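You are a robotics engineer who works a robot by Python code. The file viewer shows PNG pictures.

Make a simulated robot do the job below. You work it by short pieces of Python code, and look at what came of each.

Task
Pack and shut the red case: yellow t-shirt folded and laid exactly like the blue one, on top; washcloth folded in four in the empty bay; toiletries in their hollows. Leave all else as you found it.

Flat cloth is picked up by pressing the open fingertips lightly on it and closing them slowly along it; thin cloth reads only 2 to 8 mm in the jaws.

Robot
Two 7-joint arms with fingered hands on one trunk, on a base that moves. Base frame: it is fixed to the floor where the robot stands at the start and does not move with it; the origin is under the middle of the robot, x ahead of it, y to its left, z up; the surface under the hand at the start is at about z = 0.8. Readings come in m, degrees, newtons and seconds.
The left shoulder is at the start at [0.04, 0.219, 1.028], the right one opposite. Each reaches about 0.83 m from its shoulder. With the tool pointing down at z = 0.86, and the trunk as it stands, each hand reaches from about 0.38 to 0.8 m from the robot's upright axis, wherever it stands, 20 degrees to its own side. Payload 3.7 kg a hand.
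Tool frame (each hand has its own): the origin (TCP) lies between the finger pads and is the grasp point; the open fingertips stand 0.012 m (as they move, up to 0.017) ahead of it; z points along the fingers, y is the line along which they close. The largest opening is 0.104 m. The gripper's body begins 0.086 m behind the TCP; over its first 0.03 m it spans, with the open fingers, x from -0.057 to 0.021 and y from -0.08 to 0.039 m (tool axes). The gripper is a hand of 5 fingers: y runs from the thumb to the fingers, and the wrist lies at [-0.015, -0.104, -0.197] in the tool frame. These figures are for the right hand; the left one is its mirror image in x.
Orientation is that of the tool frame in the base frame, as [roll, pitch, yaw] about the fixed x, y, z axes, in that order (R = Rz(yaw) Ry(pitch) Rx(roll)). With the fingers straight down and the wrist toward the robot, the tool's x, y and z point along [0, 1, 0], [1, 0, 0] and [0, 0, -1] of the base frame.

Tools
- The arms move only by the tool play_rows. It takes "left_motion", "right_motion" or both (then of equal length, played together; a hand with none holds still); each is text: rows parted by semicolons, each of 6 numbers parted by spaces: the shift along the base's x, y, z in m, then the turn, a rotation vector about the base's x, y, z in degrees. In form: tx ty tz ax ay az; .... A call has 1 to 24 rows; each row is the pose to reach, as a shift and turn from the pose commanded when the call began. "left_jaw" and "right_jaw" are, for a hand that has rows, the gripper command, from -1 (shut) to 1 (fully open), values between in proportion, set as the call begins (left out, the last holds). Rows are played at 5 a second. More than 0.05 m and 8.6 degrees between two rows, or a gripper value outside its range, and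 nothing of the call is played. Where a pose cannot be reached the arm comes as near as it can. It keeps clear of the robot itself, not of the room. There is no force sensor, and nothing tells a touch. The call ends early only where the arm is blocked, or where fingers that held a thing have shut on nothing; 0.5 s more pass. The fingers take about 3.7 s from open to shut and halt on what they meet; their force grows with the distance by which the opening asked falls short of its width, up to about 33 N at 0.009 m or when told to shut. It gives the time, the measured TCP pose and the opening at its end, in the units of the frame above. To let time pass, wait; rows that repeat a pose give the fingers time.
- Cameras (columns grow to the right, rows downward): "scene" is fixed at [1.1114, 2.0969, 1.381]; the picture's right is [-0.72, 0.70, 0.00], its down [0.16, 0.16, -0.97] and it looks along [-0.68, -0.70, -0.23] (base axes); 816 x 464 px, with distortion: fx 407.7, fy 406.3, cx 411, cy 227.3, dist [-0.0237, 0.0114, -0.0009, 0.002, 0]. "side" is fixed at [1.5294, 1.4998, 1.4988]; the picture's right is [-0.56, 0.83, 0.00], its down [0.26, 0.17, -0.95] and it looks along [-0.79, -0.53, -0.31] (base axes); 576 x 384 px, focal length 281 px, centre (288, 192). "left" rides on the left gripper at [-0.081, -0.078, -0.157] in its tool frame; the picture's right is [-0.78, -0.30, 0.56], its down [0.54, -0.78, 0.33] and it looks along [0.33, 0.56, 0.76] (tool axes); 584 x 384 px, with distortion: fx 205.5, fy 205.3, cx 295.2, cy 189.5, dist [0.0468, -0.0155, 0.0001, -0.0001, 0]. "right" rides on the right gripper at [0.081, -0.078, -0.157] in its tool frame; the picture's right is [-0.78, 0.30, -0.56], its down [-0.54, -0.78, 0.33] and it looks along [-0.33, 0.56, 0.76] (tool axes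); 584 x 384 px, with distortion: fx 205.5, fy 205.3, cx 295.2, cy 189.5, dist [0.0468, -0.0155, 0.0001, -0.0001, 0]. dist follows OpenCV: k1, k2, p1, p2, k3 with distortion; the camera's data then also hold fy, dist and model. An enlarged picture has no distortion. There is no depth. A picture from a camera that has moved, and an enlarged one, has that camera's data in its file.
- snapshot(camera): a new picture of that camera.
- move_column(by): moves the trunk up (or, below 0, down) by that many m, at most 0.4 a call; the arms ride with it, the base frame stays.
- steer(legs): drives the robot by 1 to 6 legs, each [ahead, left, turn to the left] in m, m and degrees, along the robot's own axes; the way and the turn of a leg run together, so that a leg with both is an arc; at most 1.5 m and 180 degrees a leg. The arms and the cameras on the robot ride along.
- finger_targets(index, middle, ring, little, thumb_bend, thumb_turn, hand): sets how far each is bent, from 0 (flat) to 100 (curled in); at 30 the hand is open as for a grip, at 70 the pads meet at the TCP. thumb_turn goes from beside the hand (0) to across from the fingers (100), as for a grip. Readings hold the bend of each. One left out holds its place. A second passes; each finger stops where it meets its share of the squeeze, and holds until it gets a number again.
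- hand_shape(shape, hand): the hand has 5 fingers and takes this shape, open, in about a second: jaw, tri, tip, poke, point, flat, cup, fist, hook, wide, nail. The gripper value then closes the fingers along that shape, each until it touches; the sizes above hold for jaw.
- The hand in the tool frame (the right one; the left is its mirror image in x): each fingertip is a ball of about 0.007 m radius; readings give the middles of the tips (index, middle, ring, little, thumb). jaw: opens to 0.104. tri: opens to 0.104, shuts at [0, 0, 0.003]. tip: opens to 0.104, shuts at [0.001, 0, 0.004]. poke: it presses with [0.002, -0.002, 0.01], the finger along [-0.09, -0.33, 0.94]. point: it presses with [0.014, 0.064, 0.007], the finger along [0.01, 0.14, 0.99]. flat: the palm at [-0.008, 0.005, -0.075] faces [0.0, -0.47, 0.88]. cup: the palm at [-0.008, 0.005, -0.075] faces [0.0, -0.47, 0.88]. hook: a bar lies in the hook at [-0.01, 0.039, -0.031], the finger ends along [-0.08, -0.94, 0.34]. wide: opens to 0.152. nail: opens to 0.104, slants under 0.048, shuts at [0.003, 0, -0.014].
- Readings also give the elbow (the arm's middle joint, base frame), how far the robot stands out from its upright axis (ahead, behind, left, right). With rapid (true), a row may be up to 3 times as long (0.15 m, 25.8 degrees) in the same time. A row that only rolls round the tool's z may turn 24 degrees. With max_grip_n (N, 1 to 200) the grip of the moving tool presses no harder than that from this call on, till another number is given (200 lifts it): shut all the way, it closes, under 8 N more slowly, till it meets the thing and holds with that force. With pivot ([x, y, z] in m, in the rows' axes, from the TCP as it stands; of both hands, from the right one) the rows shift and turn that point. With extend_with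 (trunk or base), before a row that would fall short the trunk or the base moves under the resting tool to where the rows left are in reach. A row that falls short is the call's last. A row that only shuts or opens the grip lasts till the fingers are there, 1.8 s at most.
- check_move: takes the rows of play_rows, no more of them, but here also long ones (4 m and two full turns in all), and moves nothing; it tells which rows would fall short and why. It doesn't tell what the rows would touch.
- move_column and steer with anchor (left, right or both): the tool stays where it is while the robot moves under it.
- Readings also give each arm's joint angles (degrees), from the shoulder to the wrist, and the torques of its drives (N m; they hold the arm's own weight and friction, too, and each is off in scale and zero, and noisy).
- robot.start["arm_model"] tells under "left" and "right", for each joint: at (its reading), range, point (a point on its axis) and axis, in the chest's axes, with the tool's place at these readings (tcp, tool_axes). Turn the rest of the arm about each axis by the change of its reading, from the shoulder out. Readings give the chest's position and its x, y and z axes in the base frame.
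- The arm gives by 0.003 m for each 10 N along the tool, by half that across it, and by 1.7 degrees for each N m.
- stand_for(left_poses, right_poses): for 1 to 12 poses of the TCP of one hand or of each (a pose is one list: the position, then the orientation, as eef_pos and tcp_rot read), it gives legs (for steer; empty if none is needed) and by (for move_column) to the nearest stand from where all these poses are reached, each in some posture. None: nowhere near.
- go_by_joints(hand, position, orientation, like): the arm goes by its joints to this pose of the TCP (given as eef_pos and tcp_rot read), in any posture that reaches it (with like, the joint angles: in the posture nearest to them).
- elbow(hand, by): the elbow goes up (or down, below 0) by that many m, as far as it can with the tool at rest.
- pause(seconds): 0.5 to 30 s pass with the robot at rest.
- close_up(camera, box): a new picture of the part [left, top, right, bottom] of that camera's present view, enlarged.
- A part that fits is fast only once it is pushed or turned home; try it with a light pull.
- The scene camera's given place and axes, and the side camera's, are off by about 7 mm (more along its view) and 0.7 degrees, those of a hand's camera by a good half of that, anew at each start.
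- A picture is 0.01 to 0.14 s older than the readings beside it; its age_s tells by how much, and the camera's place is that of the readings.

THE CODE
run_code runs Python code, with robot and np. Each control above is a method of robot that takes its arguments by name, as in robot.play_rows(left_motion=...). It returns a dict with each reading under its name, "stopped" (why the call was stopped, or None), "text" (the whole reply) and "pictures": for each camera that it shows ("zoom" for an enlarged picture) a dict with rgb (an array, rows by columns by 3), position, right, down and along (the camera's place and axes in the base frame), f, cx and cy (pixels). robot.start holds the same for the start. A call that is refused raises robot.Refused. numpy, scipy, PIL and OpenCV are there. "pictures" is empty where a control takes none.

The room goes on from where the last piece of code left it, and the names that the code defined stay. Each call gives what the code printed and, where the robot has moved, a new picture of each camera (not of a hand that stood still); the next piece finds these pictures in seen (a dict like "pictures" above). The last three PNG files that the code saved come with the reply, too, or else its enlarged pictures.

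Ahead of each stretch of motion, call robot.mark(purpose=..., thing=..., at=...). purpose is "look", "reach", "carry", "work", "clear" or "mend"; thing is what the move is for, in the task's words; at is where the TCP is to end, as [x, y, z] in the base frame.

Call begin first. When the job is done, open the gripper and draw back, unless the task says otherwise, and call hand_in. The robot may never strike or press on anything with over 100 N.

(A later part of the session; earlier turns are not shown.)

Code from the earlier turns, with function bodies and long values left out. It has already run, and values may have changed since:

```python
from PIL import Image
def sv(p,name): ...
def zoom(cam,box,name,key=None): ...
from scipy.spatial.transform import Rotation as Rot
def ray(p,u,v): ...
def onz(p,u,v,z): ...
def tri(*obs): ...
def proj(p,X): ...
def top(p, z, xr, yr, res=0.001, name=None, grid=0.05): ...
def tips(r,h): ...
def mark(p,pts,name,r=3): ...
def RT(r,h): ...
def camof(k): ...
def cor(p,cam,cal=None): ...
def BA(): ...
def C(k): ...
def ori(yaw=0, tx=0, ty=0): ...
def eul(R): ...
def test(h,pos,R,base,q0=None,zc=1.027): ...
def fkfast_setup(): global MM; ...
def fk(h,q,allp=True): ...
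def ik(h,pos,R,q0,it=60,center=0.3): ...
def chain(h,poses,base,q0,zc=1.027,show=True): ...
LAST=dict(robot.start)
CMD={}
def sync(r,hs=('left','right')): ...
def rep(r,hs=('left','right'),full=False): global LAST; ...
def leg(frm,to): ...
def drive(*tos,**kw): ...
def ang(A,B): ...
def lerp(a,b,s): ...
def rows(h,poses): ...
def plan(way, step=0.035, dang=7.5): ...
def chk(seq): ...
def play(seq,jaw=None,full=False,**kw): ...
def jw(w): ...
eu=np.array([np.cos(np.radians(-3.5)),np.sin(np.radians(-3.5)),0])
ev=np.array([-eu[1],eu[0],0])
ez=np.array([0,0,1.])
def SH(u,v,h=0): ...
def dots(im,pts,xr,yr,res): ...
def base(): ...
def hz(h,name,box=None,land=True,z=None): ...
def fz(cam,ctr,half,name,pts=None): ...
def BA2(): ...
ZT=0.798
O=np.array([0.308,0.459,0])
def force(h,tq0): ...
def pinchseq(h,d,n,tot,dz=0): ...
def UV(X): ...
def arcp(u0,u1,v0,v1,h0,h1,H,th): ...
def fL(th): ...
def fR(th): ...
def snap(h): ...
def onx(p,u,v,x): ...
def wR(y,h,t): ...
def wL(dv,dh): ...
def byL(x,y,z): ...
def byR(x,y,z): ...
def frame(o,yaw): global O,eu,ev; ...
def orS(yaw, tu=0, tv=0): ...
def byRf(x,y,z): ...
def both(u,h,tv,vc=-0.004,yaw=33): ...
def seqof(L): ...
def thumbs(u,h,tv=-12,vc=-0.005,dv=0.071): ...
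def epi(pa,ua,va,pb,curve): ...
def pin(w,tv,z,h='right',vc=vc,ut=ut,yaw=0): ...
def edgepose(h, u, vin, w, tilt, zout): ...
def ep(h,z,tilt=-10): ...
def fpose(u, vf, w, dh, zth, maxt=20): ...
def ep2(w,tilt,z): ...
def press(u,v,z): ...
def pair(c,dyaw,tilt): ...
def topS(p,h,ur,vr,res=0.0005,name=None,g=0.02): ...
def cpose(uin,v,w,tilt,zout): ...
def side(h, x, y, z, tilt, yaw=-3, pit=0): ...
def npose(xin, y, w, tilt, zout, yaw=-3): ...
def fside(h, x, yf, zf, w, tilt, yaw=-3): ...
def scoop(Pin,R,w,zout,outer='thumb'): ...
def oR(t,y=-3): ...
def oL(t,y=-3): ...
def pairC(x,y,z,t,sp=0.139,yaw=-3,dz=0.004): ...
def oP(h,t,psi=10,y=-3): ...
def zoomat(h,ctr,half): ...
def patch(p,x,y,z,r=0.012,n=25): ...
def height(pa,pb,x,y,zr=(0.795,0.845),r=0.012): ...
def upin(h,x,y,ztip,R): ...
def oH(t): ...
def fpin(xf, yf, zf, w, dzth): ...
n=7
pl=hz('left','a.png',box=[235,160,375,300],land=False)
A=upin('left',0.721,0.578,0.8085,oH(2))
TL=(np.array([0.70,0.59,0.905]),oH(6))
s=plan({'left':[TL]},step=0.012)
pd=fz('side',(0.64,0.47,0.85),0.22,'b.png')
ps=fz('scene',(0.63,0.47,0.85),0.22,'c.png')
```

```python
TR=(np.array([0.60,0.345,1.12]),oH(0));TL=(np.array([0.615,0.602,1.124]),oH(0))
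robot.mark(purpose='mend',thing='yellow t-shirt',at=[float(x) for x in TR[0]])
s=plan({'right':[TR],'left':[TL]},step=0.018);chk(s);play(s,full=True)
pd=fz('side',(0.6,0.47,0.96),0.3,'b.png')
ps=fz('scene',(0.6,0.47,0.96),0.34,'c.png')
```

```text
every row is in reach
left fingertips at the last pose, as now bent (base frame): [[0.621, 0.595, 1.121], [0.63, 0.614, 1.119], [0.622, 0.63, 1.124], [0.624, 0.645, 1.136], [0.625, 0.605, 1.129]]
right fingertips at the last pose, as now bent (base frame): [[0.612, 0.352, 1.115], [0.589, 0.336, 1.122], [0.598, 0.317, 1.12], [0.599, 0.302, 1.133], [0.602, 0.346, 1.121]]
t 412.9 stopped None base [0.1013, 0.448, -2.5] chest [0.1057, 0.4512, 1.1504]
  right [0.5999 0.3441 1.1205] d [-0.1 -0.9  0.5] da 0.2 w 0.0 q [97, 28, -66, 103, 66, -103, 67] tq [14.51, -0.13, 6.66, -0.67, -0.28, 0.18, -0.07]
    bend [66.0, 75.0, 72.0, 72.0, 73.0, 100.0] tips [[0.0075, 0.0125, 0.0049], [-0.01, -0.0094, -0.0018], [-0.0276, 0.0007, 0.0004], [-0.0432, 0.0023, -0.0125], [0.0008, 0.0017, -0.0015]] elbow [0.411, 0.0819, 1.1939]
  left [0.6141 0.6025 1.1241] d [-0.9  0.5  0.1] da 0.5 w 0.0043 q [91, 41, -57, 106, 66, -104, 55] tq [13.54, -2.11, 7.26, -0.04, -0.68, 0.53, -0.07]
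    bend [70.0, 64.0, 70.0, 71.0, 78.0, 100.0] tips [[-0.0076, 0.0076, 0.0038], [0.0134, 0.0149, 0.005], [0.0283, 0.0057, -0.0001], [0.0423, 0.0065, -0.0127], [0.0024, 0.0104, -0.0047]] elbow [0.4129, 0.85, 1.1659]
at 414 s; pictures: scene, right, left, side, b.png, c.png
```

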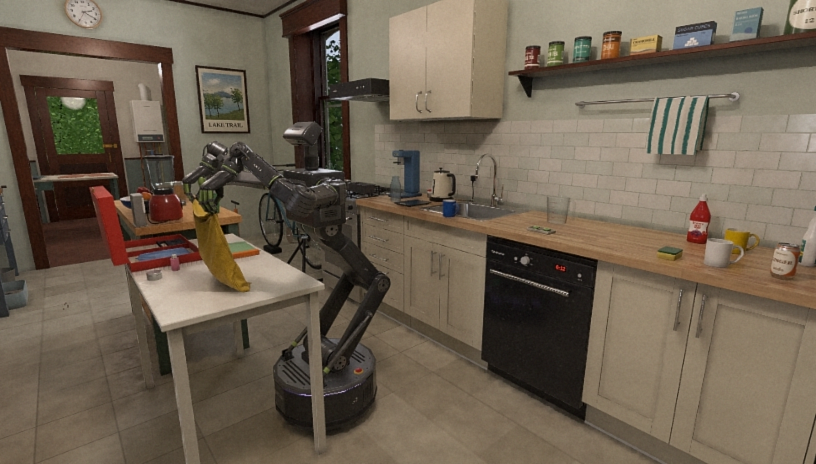

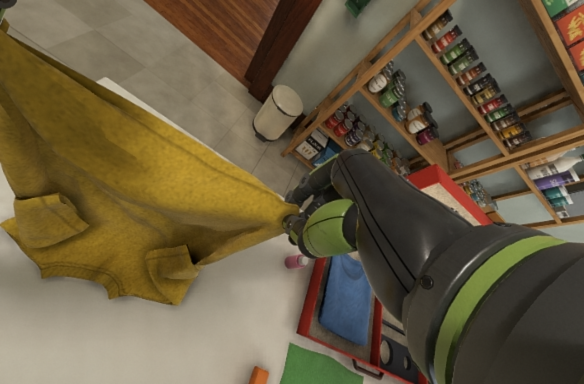

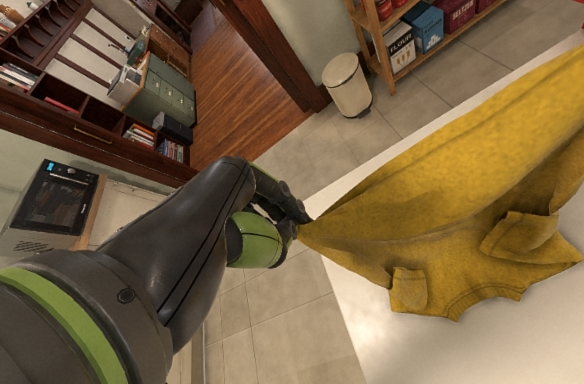

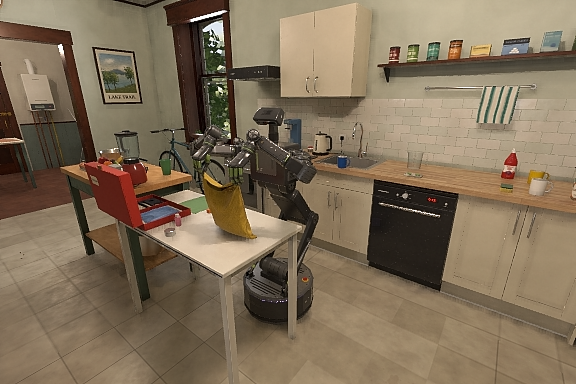

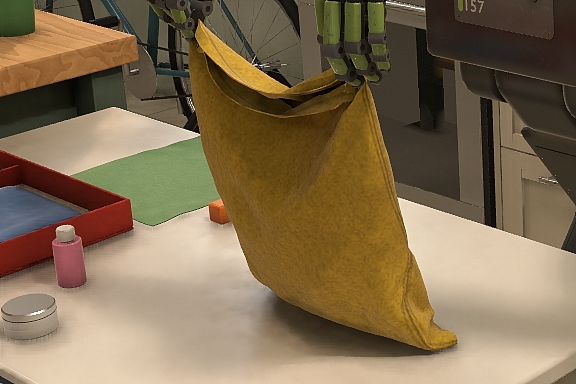

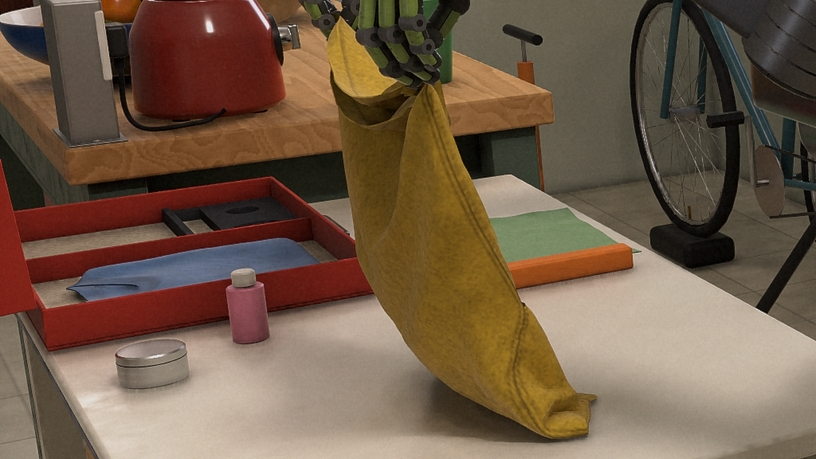

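```python
p0=cor(robot.start['pictures']['scene'],'scene')
for u,v in [(483,368),(583,420),(400,320),(700,455)]: print(onz(p0,u,v,0.0).round(2),onz(p0,u,v,0.1).round(2))
print({k:v for k,v in LAST.items() if 'out' in k or 'column' in k or 'trunk' in k})
print([k for k in LAST.keys()])
print(robot.start['text'][:1500] if 'text' in robot.start else robot.start.keys())
```

```text
[-0.77  0.82  0.  ] [-0.64  0.91  0.1 ]
[-0.75  1.45  0.  ] [-0.61  1.49  0.1 ]
[-0.86 -0.01  0.  ] [-0.72  0.14  0.1 ]
[-0.89  1.91  0.  ] [-0.75  1.93  0.1 ]
{'trunk travel left (down, up)': [-0.387, 0.084], 'stands out': [0.56, 0.35, 0.49, 0.42], "left joints allow a turn about the tool's z of": [130.0, -120.0], "right joints allow a turn about the tool's z of": [110.0, -140.0]}
['stopped', 'text', 'clock', 'left_eef_pos', 'left_tcp_rot', 'left_width', 'left_shape', 'left_bend', 'left_fingertips', 'left_joint angles', 'left_joint torques', 'left_elbow', 'right_eef_pos', 'right_tcp_rot', 'right_width', 'right_shape', 'right_bend', 'right_fingertips', 'right_joint angles', 'right_joint torques', 'right_elbow', 'trunk travel left (down, up)', 'robot x, y, heading', 'stands out', 'chest position', 'chest axes', 'pictures', 'arm_model', "left joints allow a turn about the tool's z of", "right joints allow a turn about the tool's z of", 'stopped in row 5 (left hand)']
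clock: 0.0
left_eef_pos: [0.4591, 0.3192, 1.0271]
left_tcp_rot: [-179.5, -0.1, 89.9]
left_width: 0.1037
left_shape: jaw
left_bend: [30.0, 30.0, 30.0, 30.0, 30.0, 97.0]
left_fingertips: [[-0.0061, 0.0588, 0.0026], [0.0112, 0.06, 0.0044], [0.028, 0.0602, -0.0001], [0.0435, 0.0571, -0.0196], [-0.0003, -0.0588, 0.0018]]
left_joint angles: [95.8, 65.1, -56.8, 108.6, 79.6, -98.5, 38.8]
left_joint torques: [10.54, -2.66, 6.86, -0.32, -0.44, 0.65, -0.03]
left_elbow: [0.1869, 0.4999, 1.0538]
right_eef_pos: [0.5514, -0.0897, 1.0418]
right_tcp_rot: [-179.9, -0.1, 89.4]
right_width: 0.1037
right_shape: jaw
right_bend: [30.0, 30.0, 30.0, 30.0, 30.0, 97.0]
right_fingertips: [[0.0059, 0.0584, 0.0026], [-0.0112, 0.0599, 0.0037], [-0.0281, 0.059, 0.0001], [-0.0428, 0.0563, -0.0198], [0.0001, -0.0593, 0.0012]]
right_joint angles: [102.4, 24.6, -67.2, 86.7, -113.4, 100.0, -123.8]
right_joint torques: [15.84, -0.48, 7.14, 0.09, -0.31, -0.52, -0.07]
right_elbow: [0.3281, -0.3339, 1.0991]
trunk travel left (down, up): [-0.265, 0.207]
robot x, y, heading: [-0.0029, 0.0004, 0.1]
stands out: [0.62, 0.41, 0.58, 0.41]
chest position: [0.0018, 0.0012, 1.0269]
chest axes: [[1.0, 0.0, -0.0017], [0.0, 1.0, -0.0011], [0.0017, 0.0011, 1.0]]
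at 414 s; pictures: none, as the robot has not moved
```

```python
def pairH(x,y,z,t,sp=0.266,yaw=-3,dz=0.004):
    e=np.array([-np.sin(np.radians(yaw)),np.cos(np.radians(yaw)),0]);c=np.array([x,y,z])
    return {'right':(c-e*sp/2,oH(t)),'left':(c+e*sp/2+dz*ez,oH(t))}
W=[pairH(0.56,0.476,1.265,-45)]
robot.mark(purpose='mend',thing='yellow t-shirt',at=[0.22,0.36,1.265])
s=plan(seqof(W),step=0.02);r=chk(s)
if 'every row' in r['text']:
    play(s)
    r=drive((-0.235,0.465,-2.5))
pd=fz('side',(0.25,0.47,1.0),0.4,'b.png')
ps=fz('scene',(0.25,0.47,1.0),0.46,'c.png')
```

```text
every row is in reach
left fingertips at the last pose, as now bent (base frame): [[0.573, 0.602, 1.272], [0.581, 0.621, 1.276], [0.572, 0.637, 1.274], [0.565, 0.652, 1.283], [0.57, 0.612, 1.28]]
right fingertips at the last pose, as now bent (base frame): [[0.565, 0.351, 1.27], [0.543, 0.334, 1.26], [0.551, 0.315, 1.265], [0.543, 0.301, 1.275], [0.553, 0.344, 1.268]]
t 416.3 stopped None base [0.1013, 0.4479, -2.5] chest [0.1048, 0.4514, 1.1498]
  left [0.5659 0.6094 1.2702] d [-1.1  0.6  1.2] da 0.3 w 0.0043 q [97, 49, -49, 134, 44, -99, 64] tq [10.11, -1.87, 5.93, -2.11, -0.98, 0.68, -0.06]
  right [0.5528 0.3429 1.2655] d [-0.2 -0.3  0.5] da 0.2 w 0.0 q [112, 34, -68, 130, 42, -106, 79] tq [10.19, -1.18, 5.77, -2.81, -1.0, 0.1, -0.04]
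legs [[-0.3367, 0.0024, 0.0]]
t 419.2 stopped None base [-0.2401, 0.4703, -2.8] chest [-0.2374, 0.4695, 1.1494]
  left [0.2236 0.627  1.2705] d [0. 0. 0.] da 0.0 w 0.0041 q [98, 50, -50, 134, 44, -99, 64] tq [9.98, -2.13, 5.37, -2.26, -1.15, 0.66, -0.06]
  right [0.2103 0.3615 1.266 ] d [0. 0. 0.] da 0.0 w 0.0 q [113, 34, -69, 130, 42, -105, 80] tq [10.01, -1.51, 5.53, -3.24, -0.99, 0.14, -0.12]
at 420 s; pictures: scene, right, left, side, b.png, c.png
```

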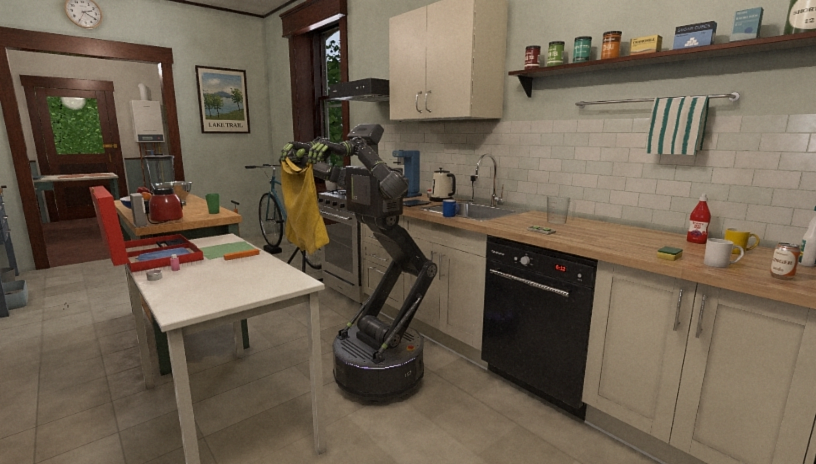

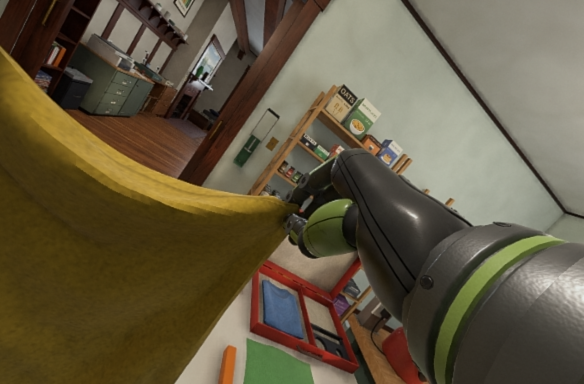

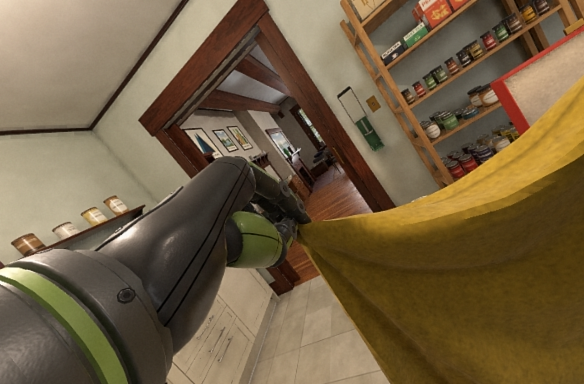

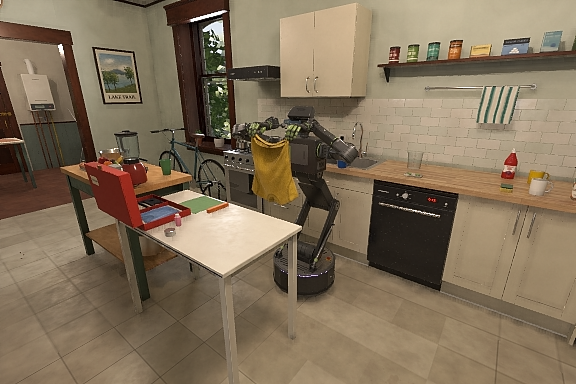

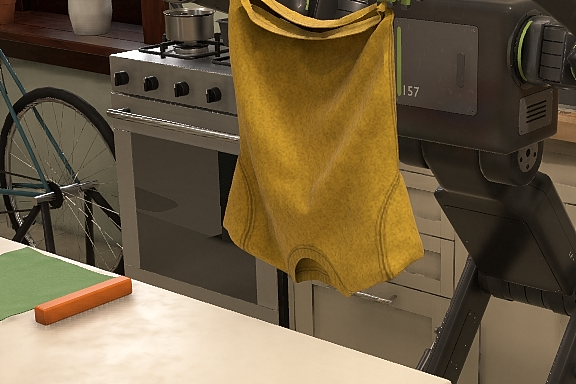

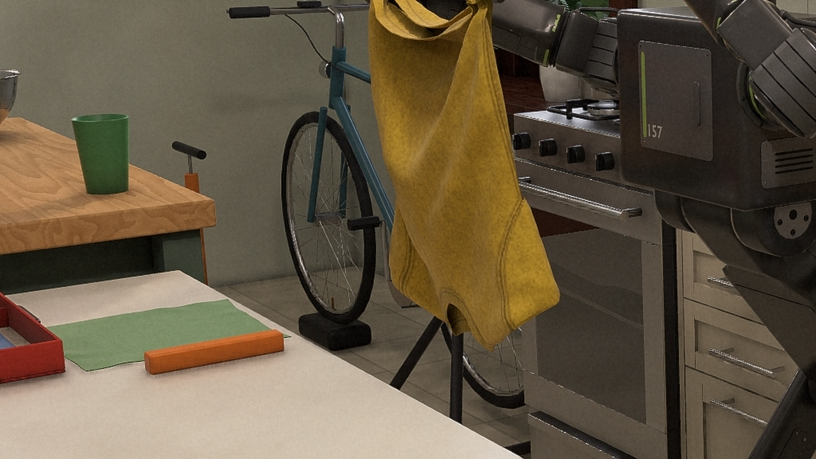

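```python
for nm,a,b in [('tipR',(296,282),(452,336)),('tipL',(350,295),(490,350)),('slL',(424,250),(560,298)),('slR',(223,225),(388,262)),('armpitL',(399,170),(525,200)),('armpitR',(240,152),(395,208))]:
    X,res=tri((pd,*a),(ps,*b));print(nm,X.round(3),res)
for u,v in [(100,268),(410,372)]: print('edge',onz(pd,u,v,ZT).round(3))
Image.fromarray(snap('right')['rgb']).save('a.png')
```

```text
tipR [0.18  0.422 0.843] [0.0068, 0.0068]
tipL [0.194 0.531 0.852] [0.0073, 0.0073]
slL [0.165 0.638 0.931] [0.0059, 0.0059]
slR [0.193 0.293 0.915] [0.0083, 0.0083]
armpitL [0.186 0.61  1.045] [0.0032, 0.0032]
armpitR [0.19  0.326 1.011] [0.014, 0.014]
edge [0.231 0.052 0.798]
edge [0.282 0.691 0.798]
at 423 s; pictures: a.png
```

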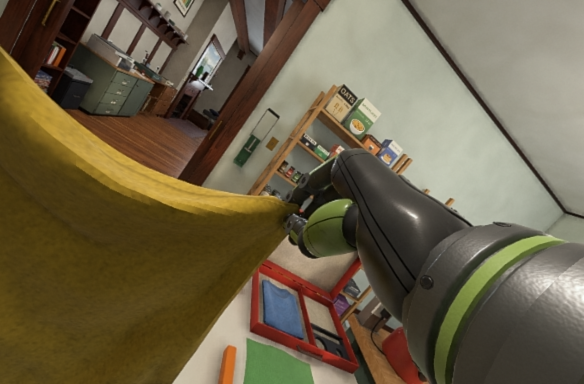

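```python
robot.mark(purpose='mend',thing='yellow t-shirt',at=[0.73,0.34,0.82])
W=[pairH(0.22,0.494,1.08,-22),pairH(0.25,0.492,0.95,-8),pairH(0.32,0.489,0.875,5)]
s=plan(seqof(W),step=0.03);r=chk(s);play(s)
r=drive((0.095,0.452,-2.8))
pd=fz('side',(0.47,0.47,0.82),0.33,'b.png')
ps=fz('scene',(0.47,0.47,0.82),0.33,'c.png')
```

```text
every row is in reach
left fingertips at the last pose, as now bent (base frame): [[0.334, 0.614, 0.875], [0.343, 0.634, 0.872], [0.335, 0.649, 0.878], [0.338, 0.664, 0.89], [0.338, 0.625, 0.883]]
right fingertips at the last pose, as now bent (base frame): [[0.325, 0.364, 0.869], [0.303, 0.347, 0.878], [0.312, 0.328, 0.875], [0.314, 0.313, 0.886], [0.316, 0.357, 0.876]]
t 426.8 stopped None base [-0.2401, 0.4703, -2.8] chest [-0.2353, 0.4695, 1.1493]
  left [0.3267 0.6216 0.8787] d [-0.3 -0.2 -0.3] da 0.3 w 0.0041 q [67, 41, -70, 97, 48, -77, 53] tq [14.26, -0.3, 7.92, 2.02, -0.62, 0.56, -0.03]
  right [0.3133 0.356  0.8749] d [ 0.3 -0.2 -0.1] da 0.2 w 0.0 q [78, 29, -86, 93, 50, -76, 69] tq [15.43, 0.61, 7.83, 1.49, -0.42, 0.07, -0.09]
legs [[0.3356, -0.0019, 0.0]]
t 430.1 stopped None base [0.09, 0.4549, -2.3] chest [0.0968, 0.4529, 1.1493]
  left [0.6586 0.6083 0.8786] d [0. 0. 0.] da 0.0 w 0.0041 q [67, 41, -70, 97, 48, -77, 53] tq [14.65, 0.68, 7.91, 2.77, -0.58, 0.4, 0.0]
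  right [0.6461 0.3428 0.8747] d [0. 0. 0.] da 0.0 w 0.0 q [78, 29, -86, 93, 50, -76, 69] tq [15.42, 0.57, 7.61, 2.01, -0.41, -0.04, 0.0]
at 430 s; pictures: scene, right, left, side, b.png, c.png
```

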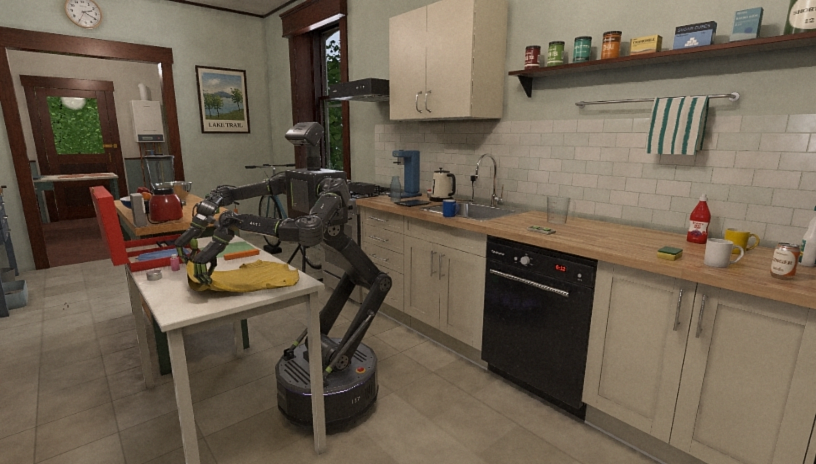

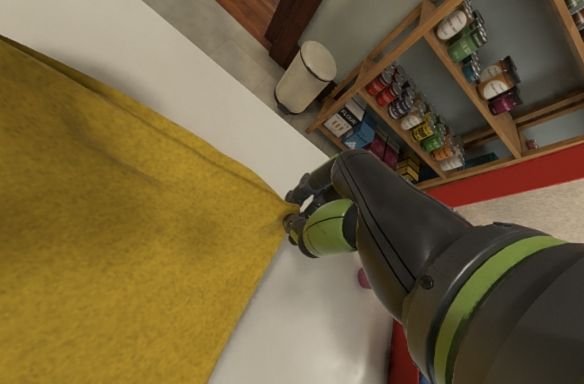

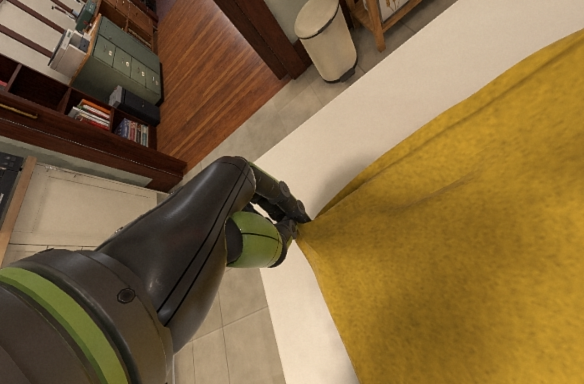

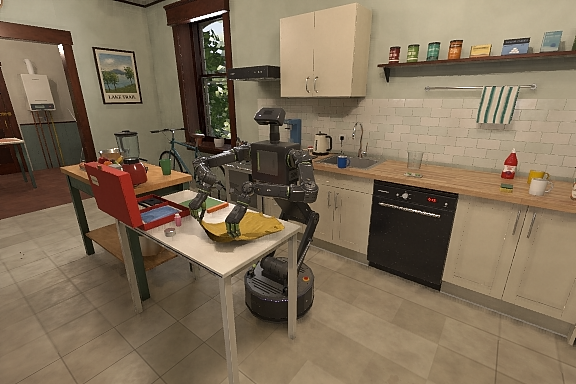

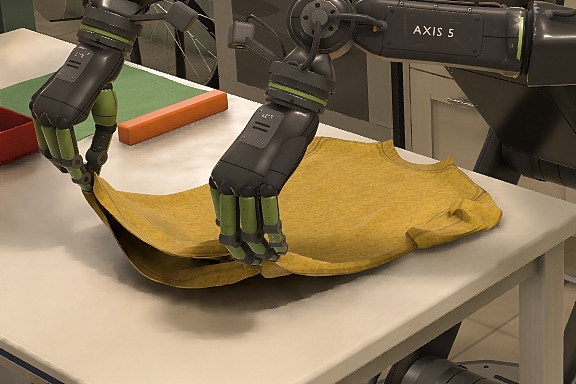

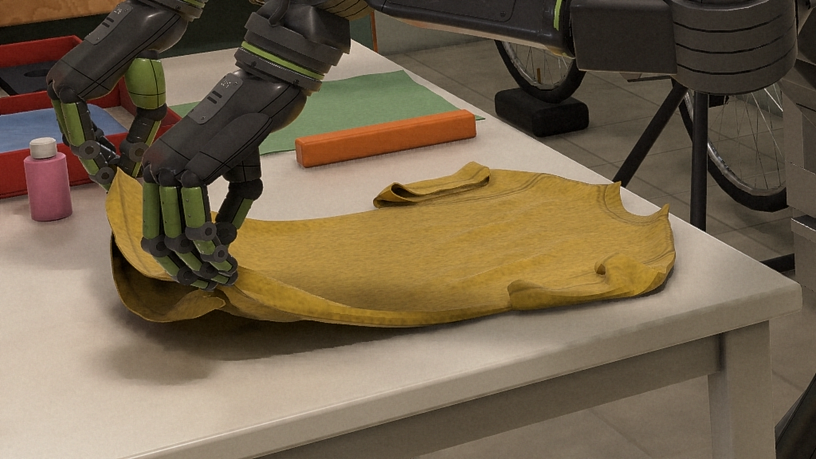

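```python
W=[pairH(0.705,0.474,0.83,14,sp=0.274,yaw=-3),pairH(0.722,0.473,0.811,18,sp=0.277,yaw=-3,dz=0.007)]
s=plan(seqof(W),step=[0.02,0.012]);play(s)
ti={'right':CMD['right'][0][:2]-[0.006,0],'left':CMD['left'][0][:2]-[0.006,0]}
robot.mark(purpose='clear',thing='yellow t-shirt',at=[0.70,0.34,0.9])
n=7
s={h:[scoop(ti[h],oH(18-12*(k+1)/n),min(0.04,0.0056*(k+0.2)),z,'fingers') for k in range(n)] for h,z in(('right',0.8055),('left',0.8125))}
for h in s:
    p_,R_=s[h][-1];s[h]+=[(p_+[0.003,0,0.015],R_),(p_+[0.0,0,0.04],oH(3)),(p_+[-0.02,0,0.065],oH(0))]
play(s,jaw={'right':jw(0.045),'left':jw(0.045)})
pd=fz('side',(0.52,0.47,0.81),0.33,'b.png')
ps=fz('scene',(0.52,0.47,0.81),0.33,'c.png')
a=top(pd,0.802,(0.27,0.8),(0.24,0.72),0.001);b=top(ps,0.802,(0.27,0.8),(0.24,0.72),0.001)
Image.fromarray(np.hstack([a,b])).save('a.png')
```

```text
t 432.2 stopped None base [0.09, 0.455, -2.3] chest [0.0966, 0.4527, 1.1494]
  left [0.7298 0.6114 0.8194] d [0.6 0.1 1.4] da 0.3 w 0.0041 q [70, 23, -70, 56, 58, -72, 30] tq [15.85, -1.14, 5.2, 2.55, -0.24, 0.47, 0.02]
  right [0.7152 0.3352 0.8118] d [0.4 0.5 0.8] da 0.4 w 0.0 q [75, 13, -83, 52, 64, -68, 42] tq [16.72, -0.63, 5.32, 0.88, -0.01, 0.3, -0.1]
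t 434.9 stopped None base [0.09, 0.455, -2.3] chest [0.0973, 0.4529, 1.1492]
  right [0.7131 0.3334 0.8765] d [-0.5  0.  -0.1] da 0.2 w 0.0456 q [79, 25, -86, 80, 48, -68, 62] tq [16.53, 0.13, 7.41, 1.21, -0.38, 0.12, 0.01]
  left [0.728  0.6097 0.883 ] d [-0.1 -0.3 -0.6] da 0.2 w 0.0462 q [69, 35, -70, 83, 46, -68, 46] tq [16.23, 0.32, 7.67, 2.82, -0.57, 0.51, 0.02]
at 435 s; pictures: scene, right, left, side, b.png, c.png, a.png
```

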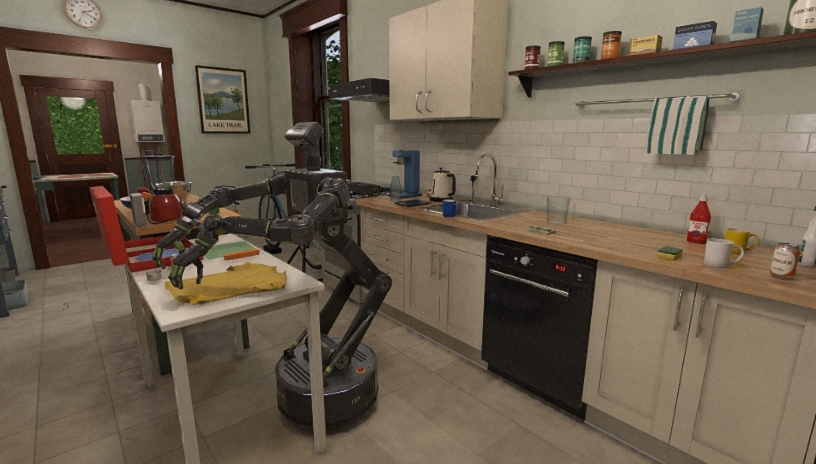

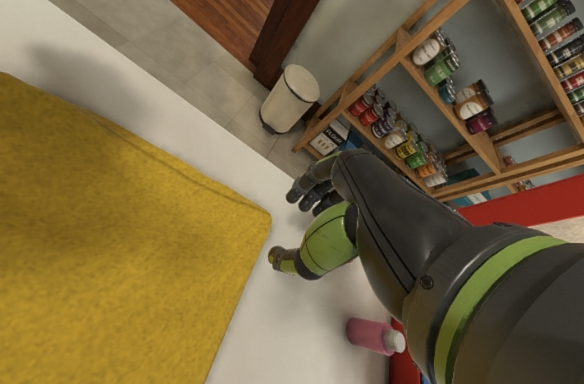

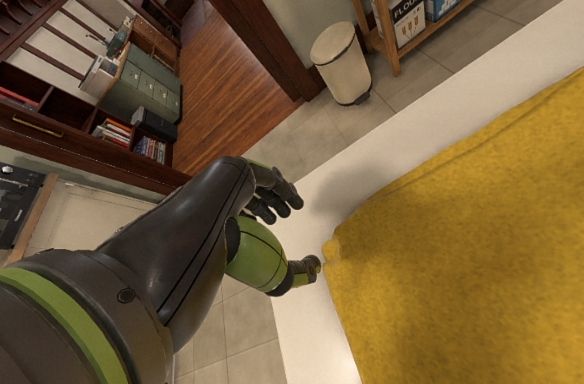

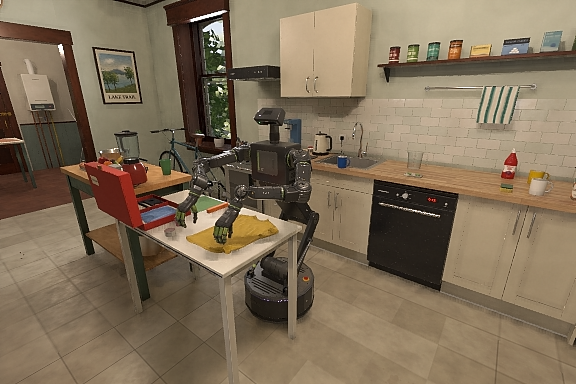

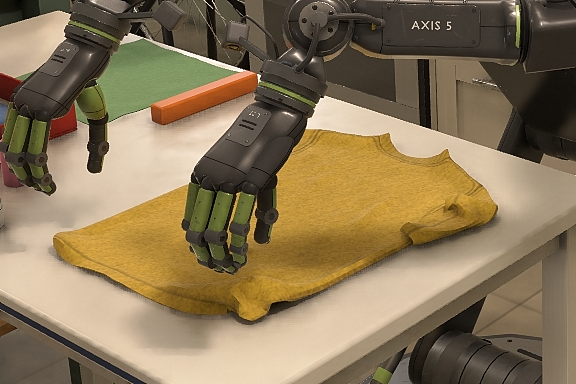

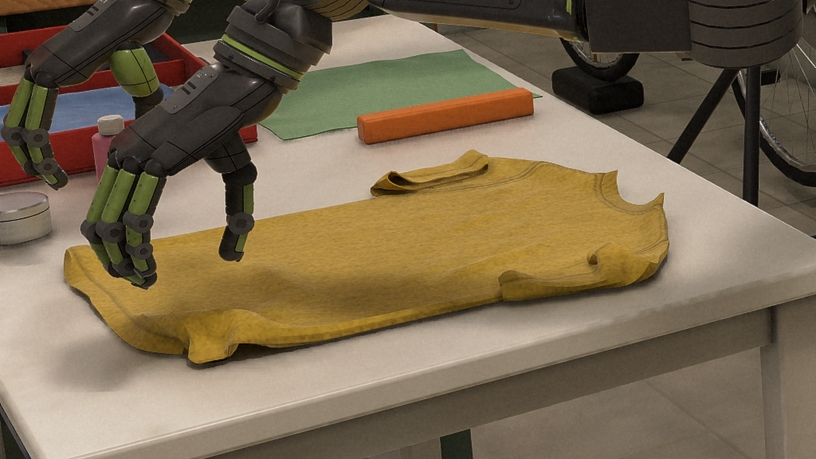

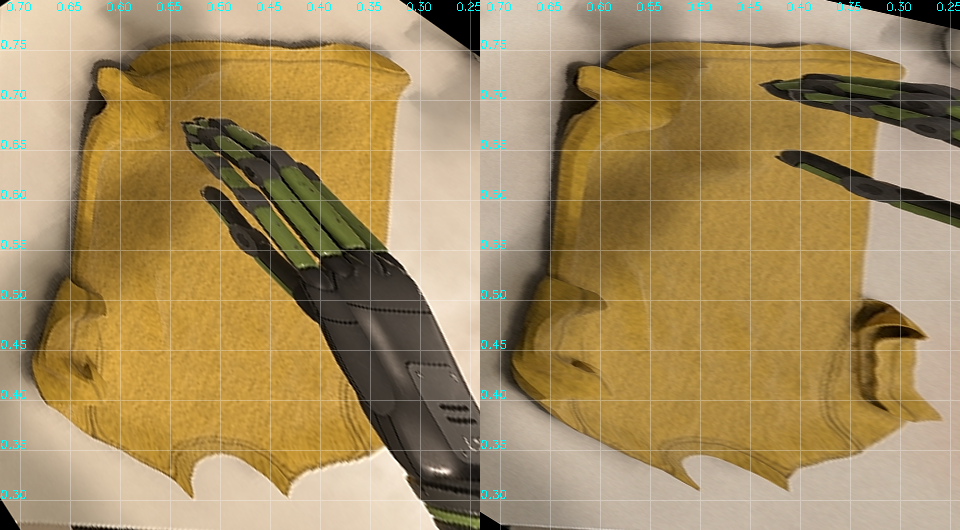

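```python
Rh=(np.array([0.45,0.60,0.90]),ori(87,0,0));Lh=(np.array([0.72,0.63,0.875]),ori(-68,-8,0))
robot.mark(purpose='reach',thing='yellow t-shirt',at=[float(x) for x in Rh[0]])
s=plan({'right':[(np.array([0.58,0.42,0.91]),ori(45)),Rh],'left':[(np.array([0.725,0.625,0.885]),ori(-35,-4)),Lh]},step=0.035);chk(s);play(s)
pr=hz('right','a.png',box=[130,110,380,300],land=False);pl=hz('left','b.png',box=[235,140,415,300],land=False)
pr0=snap('right');pl0=snap('left')
a=top(pr0,0.803,(0.27,0.8),(0.24,0.74),0.001);b=top(pl0,0.803,(0.27,0.8),(0.24,0.74),0.001)
Image.fromarray(np.hstack([a,b])).save('c.png')
```

```text
every row is in reach
left fingertips at the last pose, as now bent (base frame): [[0.726, 0.6, 0.875], [0.741, 0.606, 0.874], [0.757, 0.613, 0.877], [0.772, 0.619, 0.889], [0.709, 0.657, 0.868]]
right fingertips at the last pose, as now bent (base frame): [[0.445, 0.631, 0.896], [0.462, 0.63, 0.896], [0.478, 0.629, 0.9], [0.494, 0.63, 0.912], [0.448, 0.571, 0.897]]
t 438.2 stopped None base [0.09, 0.455, -2.3] chest [0.0968, 0.4547, 1.1485]
  right [0.4499 0.6012 0.8992] d [-0.1  1.2 -0.8] da 0.2 w 0.0456 q [80, 7, -89, 99, 78, -54, 4] tq [12.93, -0.63, 8.7, 1.49, 0.23, 0.65, -0.15]
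  left [0.7196 0.6305 0.8751] d [-0.4  0.5  0.1] da 0.3 w 0.0462 q [66, 33, -56, 53, 100, -70, -58] tq [16.9, 0.86, 6.08, 3.79, 0.64, 0.55, 0.0]
at 438 s; pictures: scene, right, left, side, a.png, b.png, c.png
```

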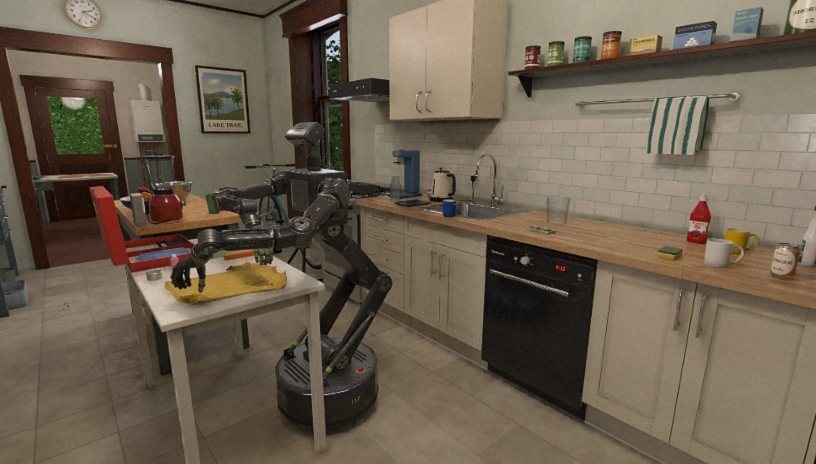

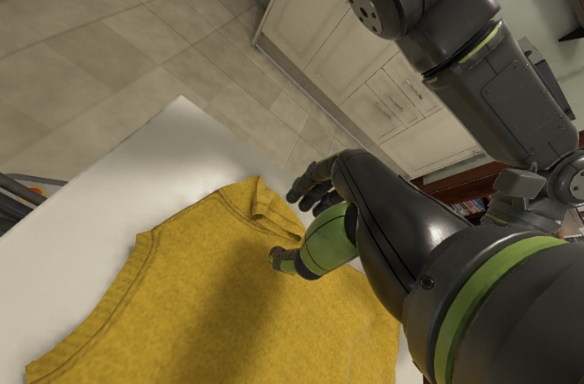

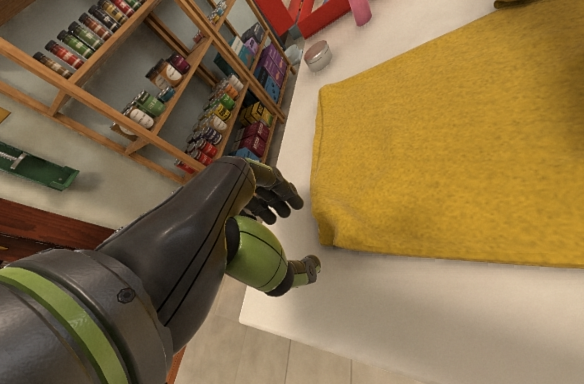

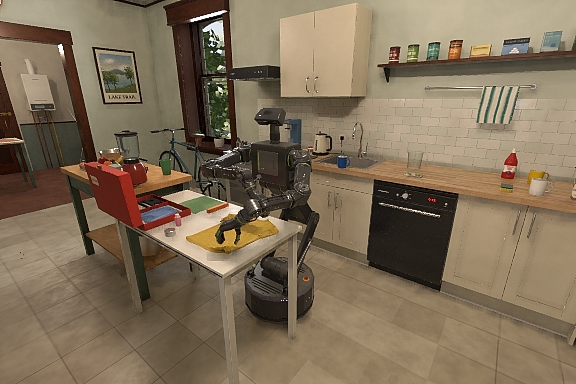

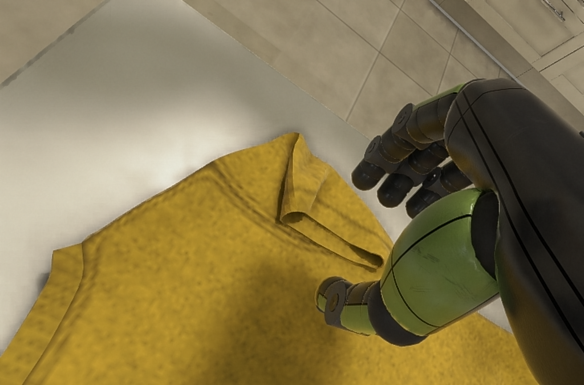

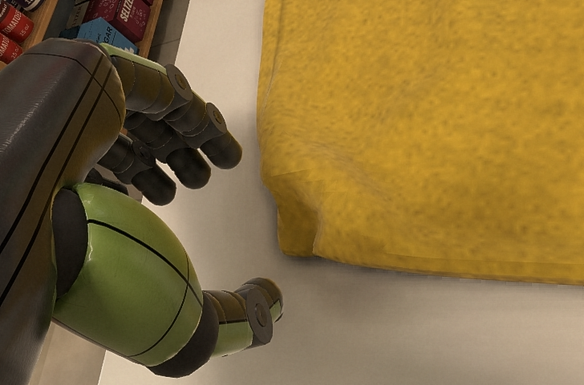

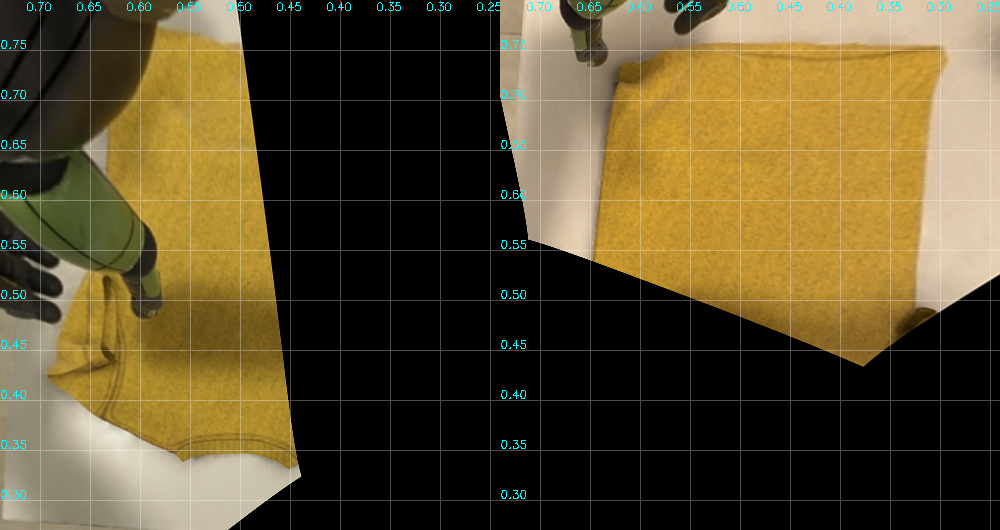

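```python
def fpos(h,x,y,z,w,R):
    i=np.array([-0.0025 if h=='right' else 0.0025,(w+0.0145)/2,0.0037]);return (np.array([x,y,z])-R@i,R)
Rs=Rot.from_euler('z',-18,degrees=True).as_matrix()@ori(90,-3,0)
w0=0.0456
A=fpos('right',0.452,0.603,0.8105,w0,Rs);B=fpos('right',0.49,0.715,0.8105,w0,Rs)
robot.mark(purpose='mend',thing='yellow t-shirt',at=[float(x) for x in B[0]])
s=plan({'right':[(A[0]+0.02*ez,Rs),A,B,(B[0]+[0.003,0.01,0.02],Rs)]},step=[0.025,0.01,0.01,0.012]);chk(s);play(s)
pr=hz('right','a.png',box=[150,130,380,330],land=False)
pd=fz('side',(0.47,0.66,0.81),0.14,'b.png')
ps=fz('scene',(0.47,0.66,0.81),0.14,'c.png')
```

```text
every row is in reach
right fingertips at the last pose, as now bent (base frame): [[0.485, 0.728, 0.83], [0.501, 0.723, 0.83], [0.516, 0.718, 0.834], [0.532, 0.716, 0.846], [0.472, 0.669, 0.834]]
t 442.3 stopped None base [0.09, 0.455, -2.3] chest [0.0967, 0.4549, 1.1492]
  right [0.4809 0.6981 0.8359] d [-0.5  0.7  0.1] da 0.2 w 0.0456 q [72, -13, -90, 73, 63, -56, 15] tq [12.67, -3.06, 7.59, 2.76, 0.12, 0.45, -0.07]
at 442 s; pictures: scene, right, side, a.png, b.png, c.png
```

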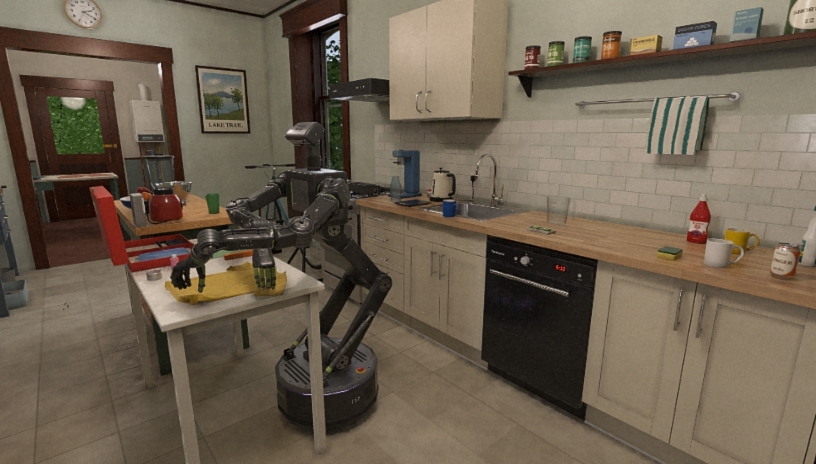

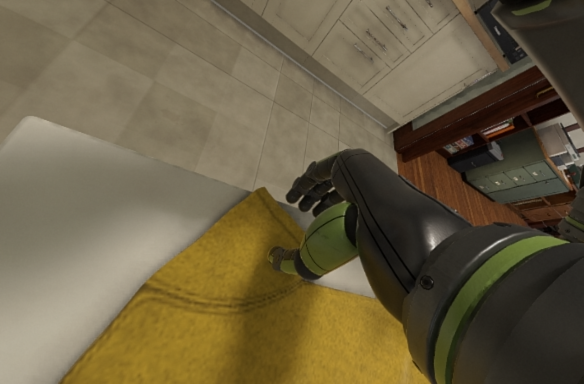

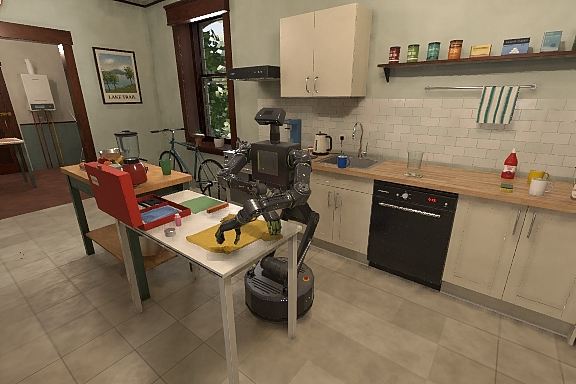

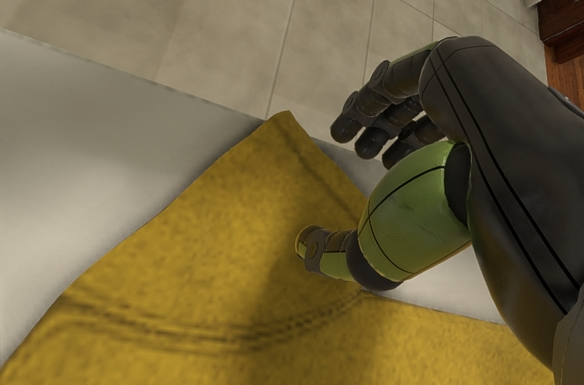

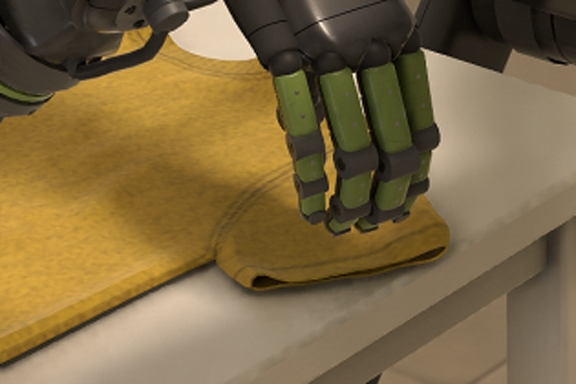

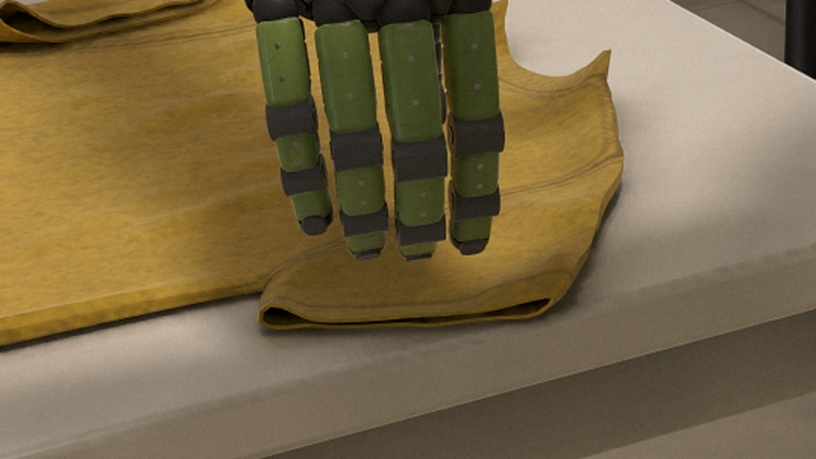

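```python
for nm,a,b in [('cuffTop',(447,253),(553,308)),('cuffLow',(251,288),(261,324)),('armpit',(216,260),(268,285))]:
    X,res=tri((pd,*a),(ps,*b));print(nm,X.round(3),res)
pd1=fz('side',(0.52,0.47,0.81),0.3,'b.png');ps1=fz('scene',(0.52,0.47,0.81),0.3,None)
pr0=snap('right');pl0=snap('left')
a=top(pr0,0.803,(0.29,0.78),(0.26,0.76),0.001,grid=0.025);b=top(pl0,0.803,(0.29,0.78),(0.26,0.76),0.001,grid=0.025);c=top(ps1,0.803,(0.29,0.78),(0.26,0.76),0.001,grid=0.025)
Image.fromarray(np.hstack([a,b,c])).save('a.png')
mark(ps1,[],'c.png')
```

```text
cuffTop [0.46  0.744 0.803] [0.0, 0.0]
cuffLow [0.538 0.688 0.802] [0.0001, 0.0001]
armpit [0.52  0.653 0.8  ] [0.0012, 0.0012]
at 442 s; pictures: b.png, a.png, c.png
```

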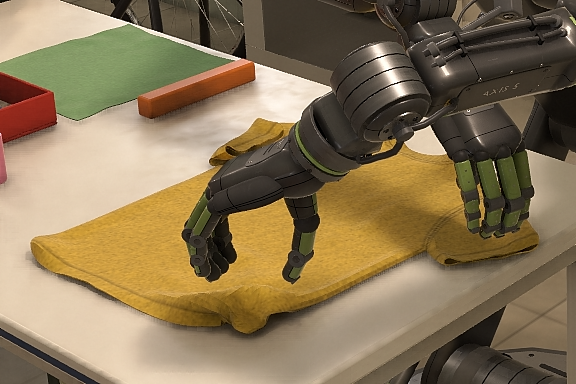

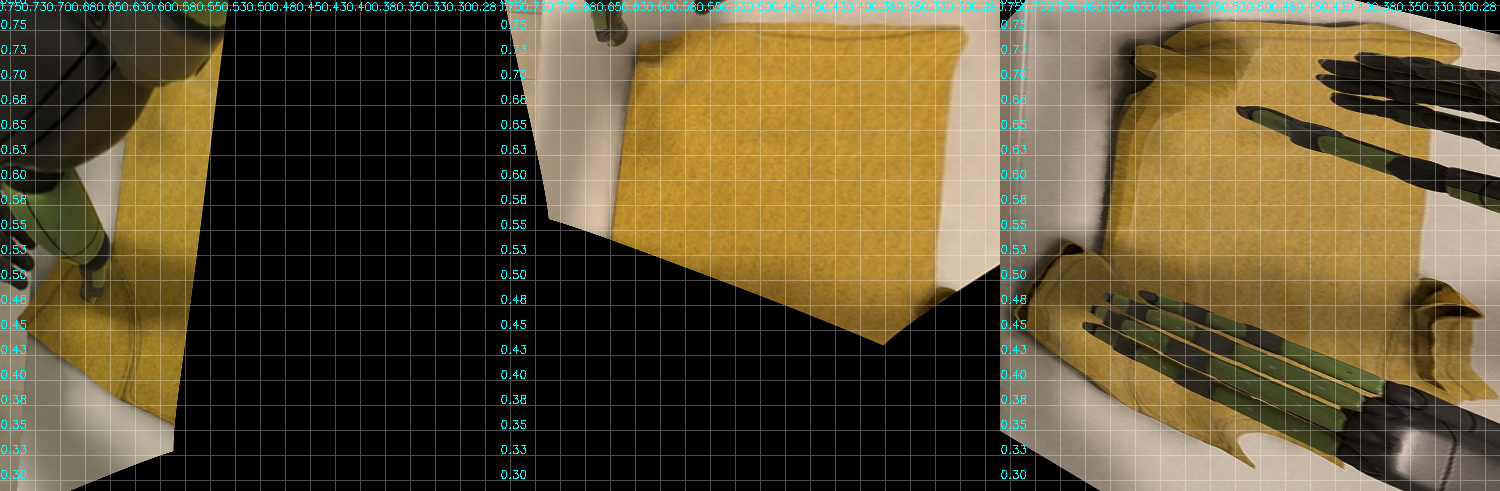

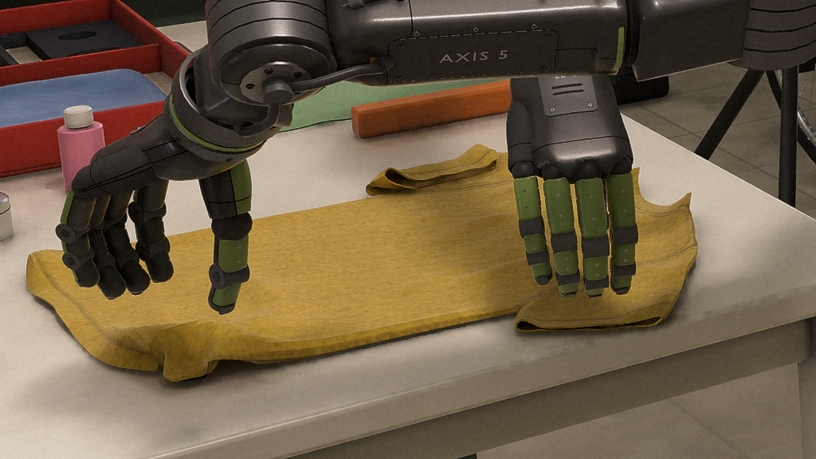

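```python
frame(np.array([0.33,0.505,0]),-5.5)
print(O,eu,ev)
def S2(u,v): return SH(u,v)[:2]
w0=0.04
PR=S2(0.119,0.206);PL=S2(0.372,0.121)
Rw=scoop(PR,orS(80,-3),w0,0.802,'fingers');Lw=scoop(PL,orS(-72,-4),w0,0.807,'thumb')
robot.mark(purpose='reach',thing='yellow t-shirt',at=[float(x) for x in Rw[0]])
s=plan({'right':[(Rw[0]+0.018*ez,Rw[1]),Rw],'left':[(Lw[0]+0.025*ez,Lw[1]),Lw]},step=[0.02,0.009]);chk(s);play(s,jaw={'left':jw(w0),'right':jw(w0)})
print(tips(LAST,'right'),tips(LAST,'left'))
pl=hz('left','a.png',box=[235,160,375,300])
pd=fz('side',(0.47,0.70,0.81),0.09,'b.png')
pd2=fz('side',(0.70,0.62,0.81),0.09,'c.png')
```

```text
[0.33  0.505 0.   ] [ 0.9954 -0.0958  0.    ] [0.0958 0.9954 0.    ]
every row is in reach
left fingertips at the last pose, as now bent (base frame): [[0.707, 0.586, 0.81], [0.723, 0.59, 0.81], [0.74, 0.594, 0.814], [0.755, 0.596, 0.825], [0.699, 0.646, 0.807]]
right fingertips at the last pose, as now bent (base frame): [[0.477, 0.756, 0.801], [0.494, 0.751, 0.801], [0.509, 0.747, 0.806], [0.525, 0.746, 0.818], [0.467, 0.697, 0.805]]
t 443.9 stopped None base [0.09, 0.455, -2.3] chest [0.0949, 0.4545, 1.1496]
  right [0.475  0.7257 0.8076] d [-0.5  0.6  0.7] da 0.4 w 0.0386 q [68, -19, -92, 63, 64, -52, 9] tq [12.8, -4.84, 7.02, 2.39, 0.35, 0.41, -0.1]
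  left [0.7067 0.6168 0.8176] d [0.7 0.2 5.3] da 0.2 w 0.04 q [65, 28, -60, 46, 101, -70, -70] tq [12.73, -0.4, 3.14, 1.98, -0.07, 0.09, -0.17]
[[0.4767 0.7532 0.8018]
 [0.4923 0.7487 0.8018]
 [0.5081 0.7453 0.8062]
 [0.5241 0.7436 0.8187]
 [0.4667 0.6982 0.8062]] [[0.7072 0.589  0.8159]
 [0.7236 0.5916 0.8147]
 [0.7395 0.5949 0.8195]
 [0.7552 0.5977 0.8303]
 [0.7014 0.6436 0.8125]]
at 444 s; pictures: scene, right, left, side, a.png, b.png, c.png
```

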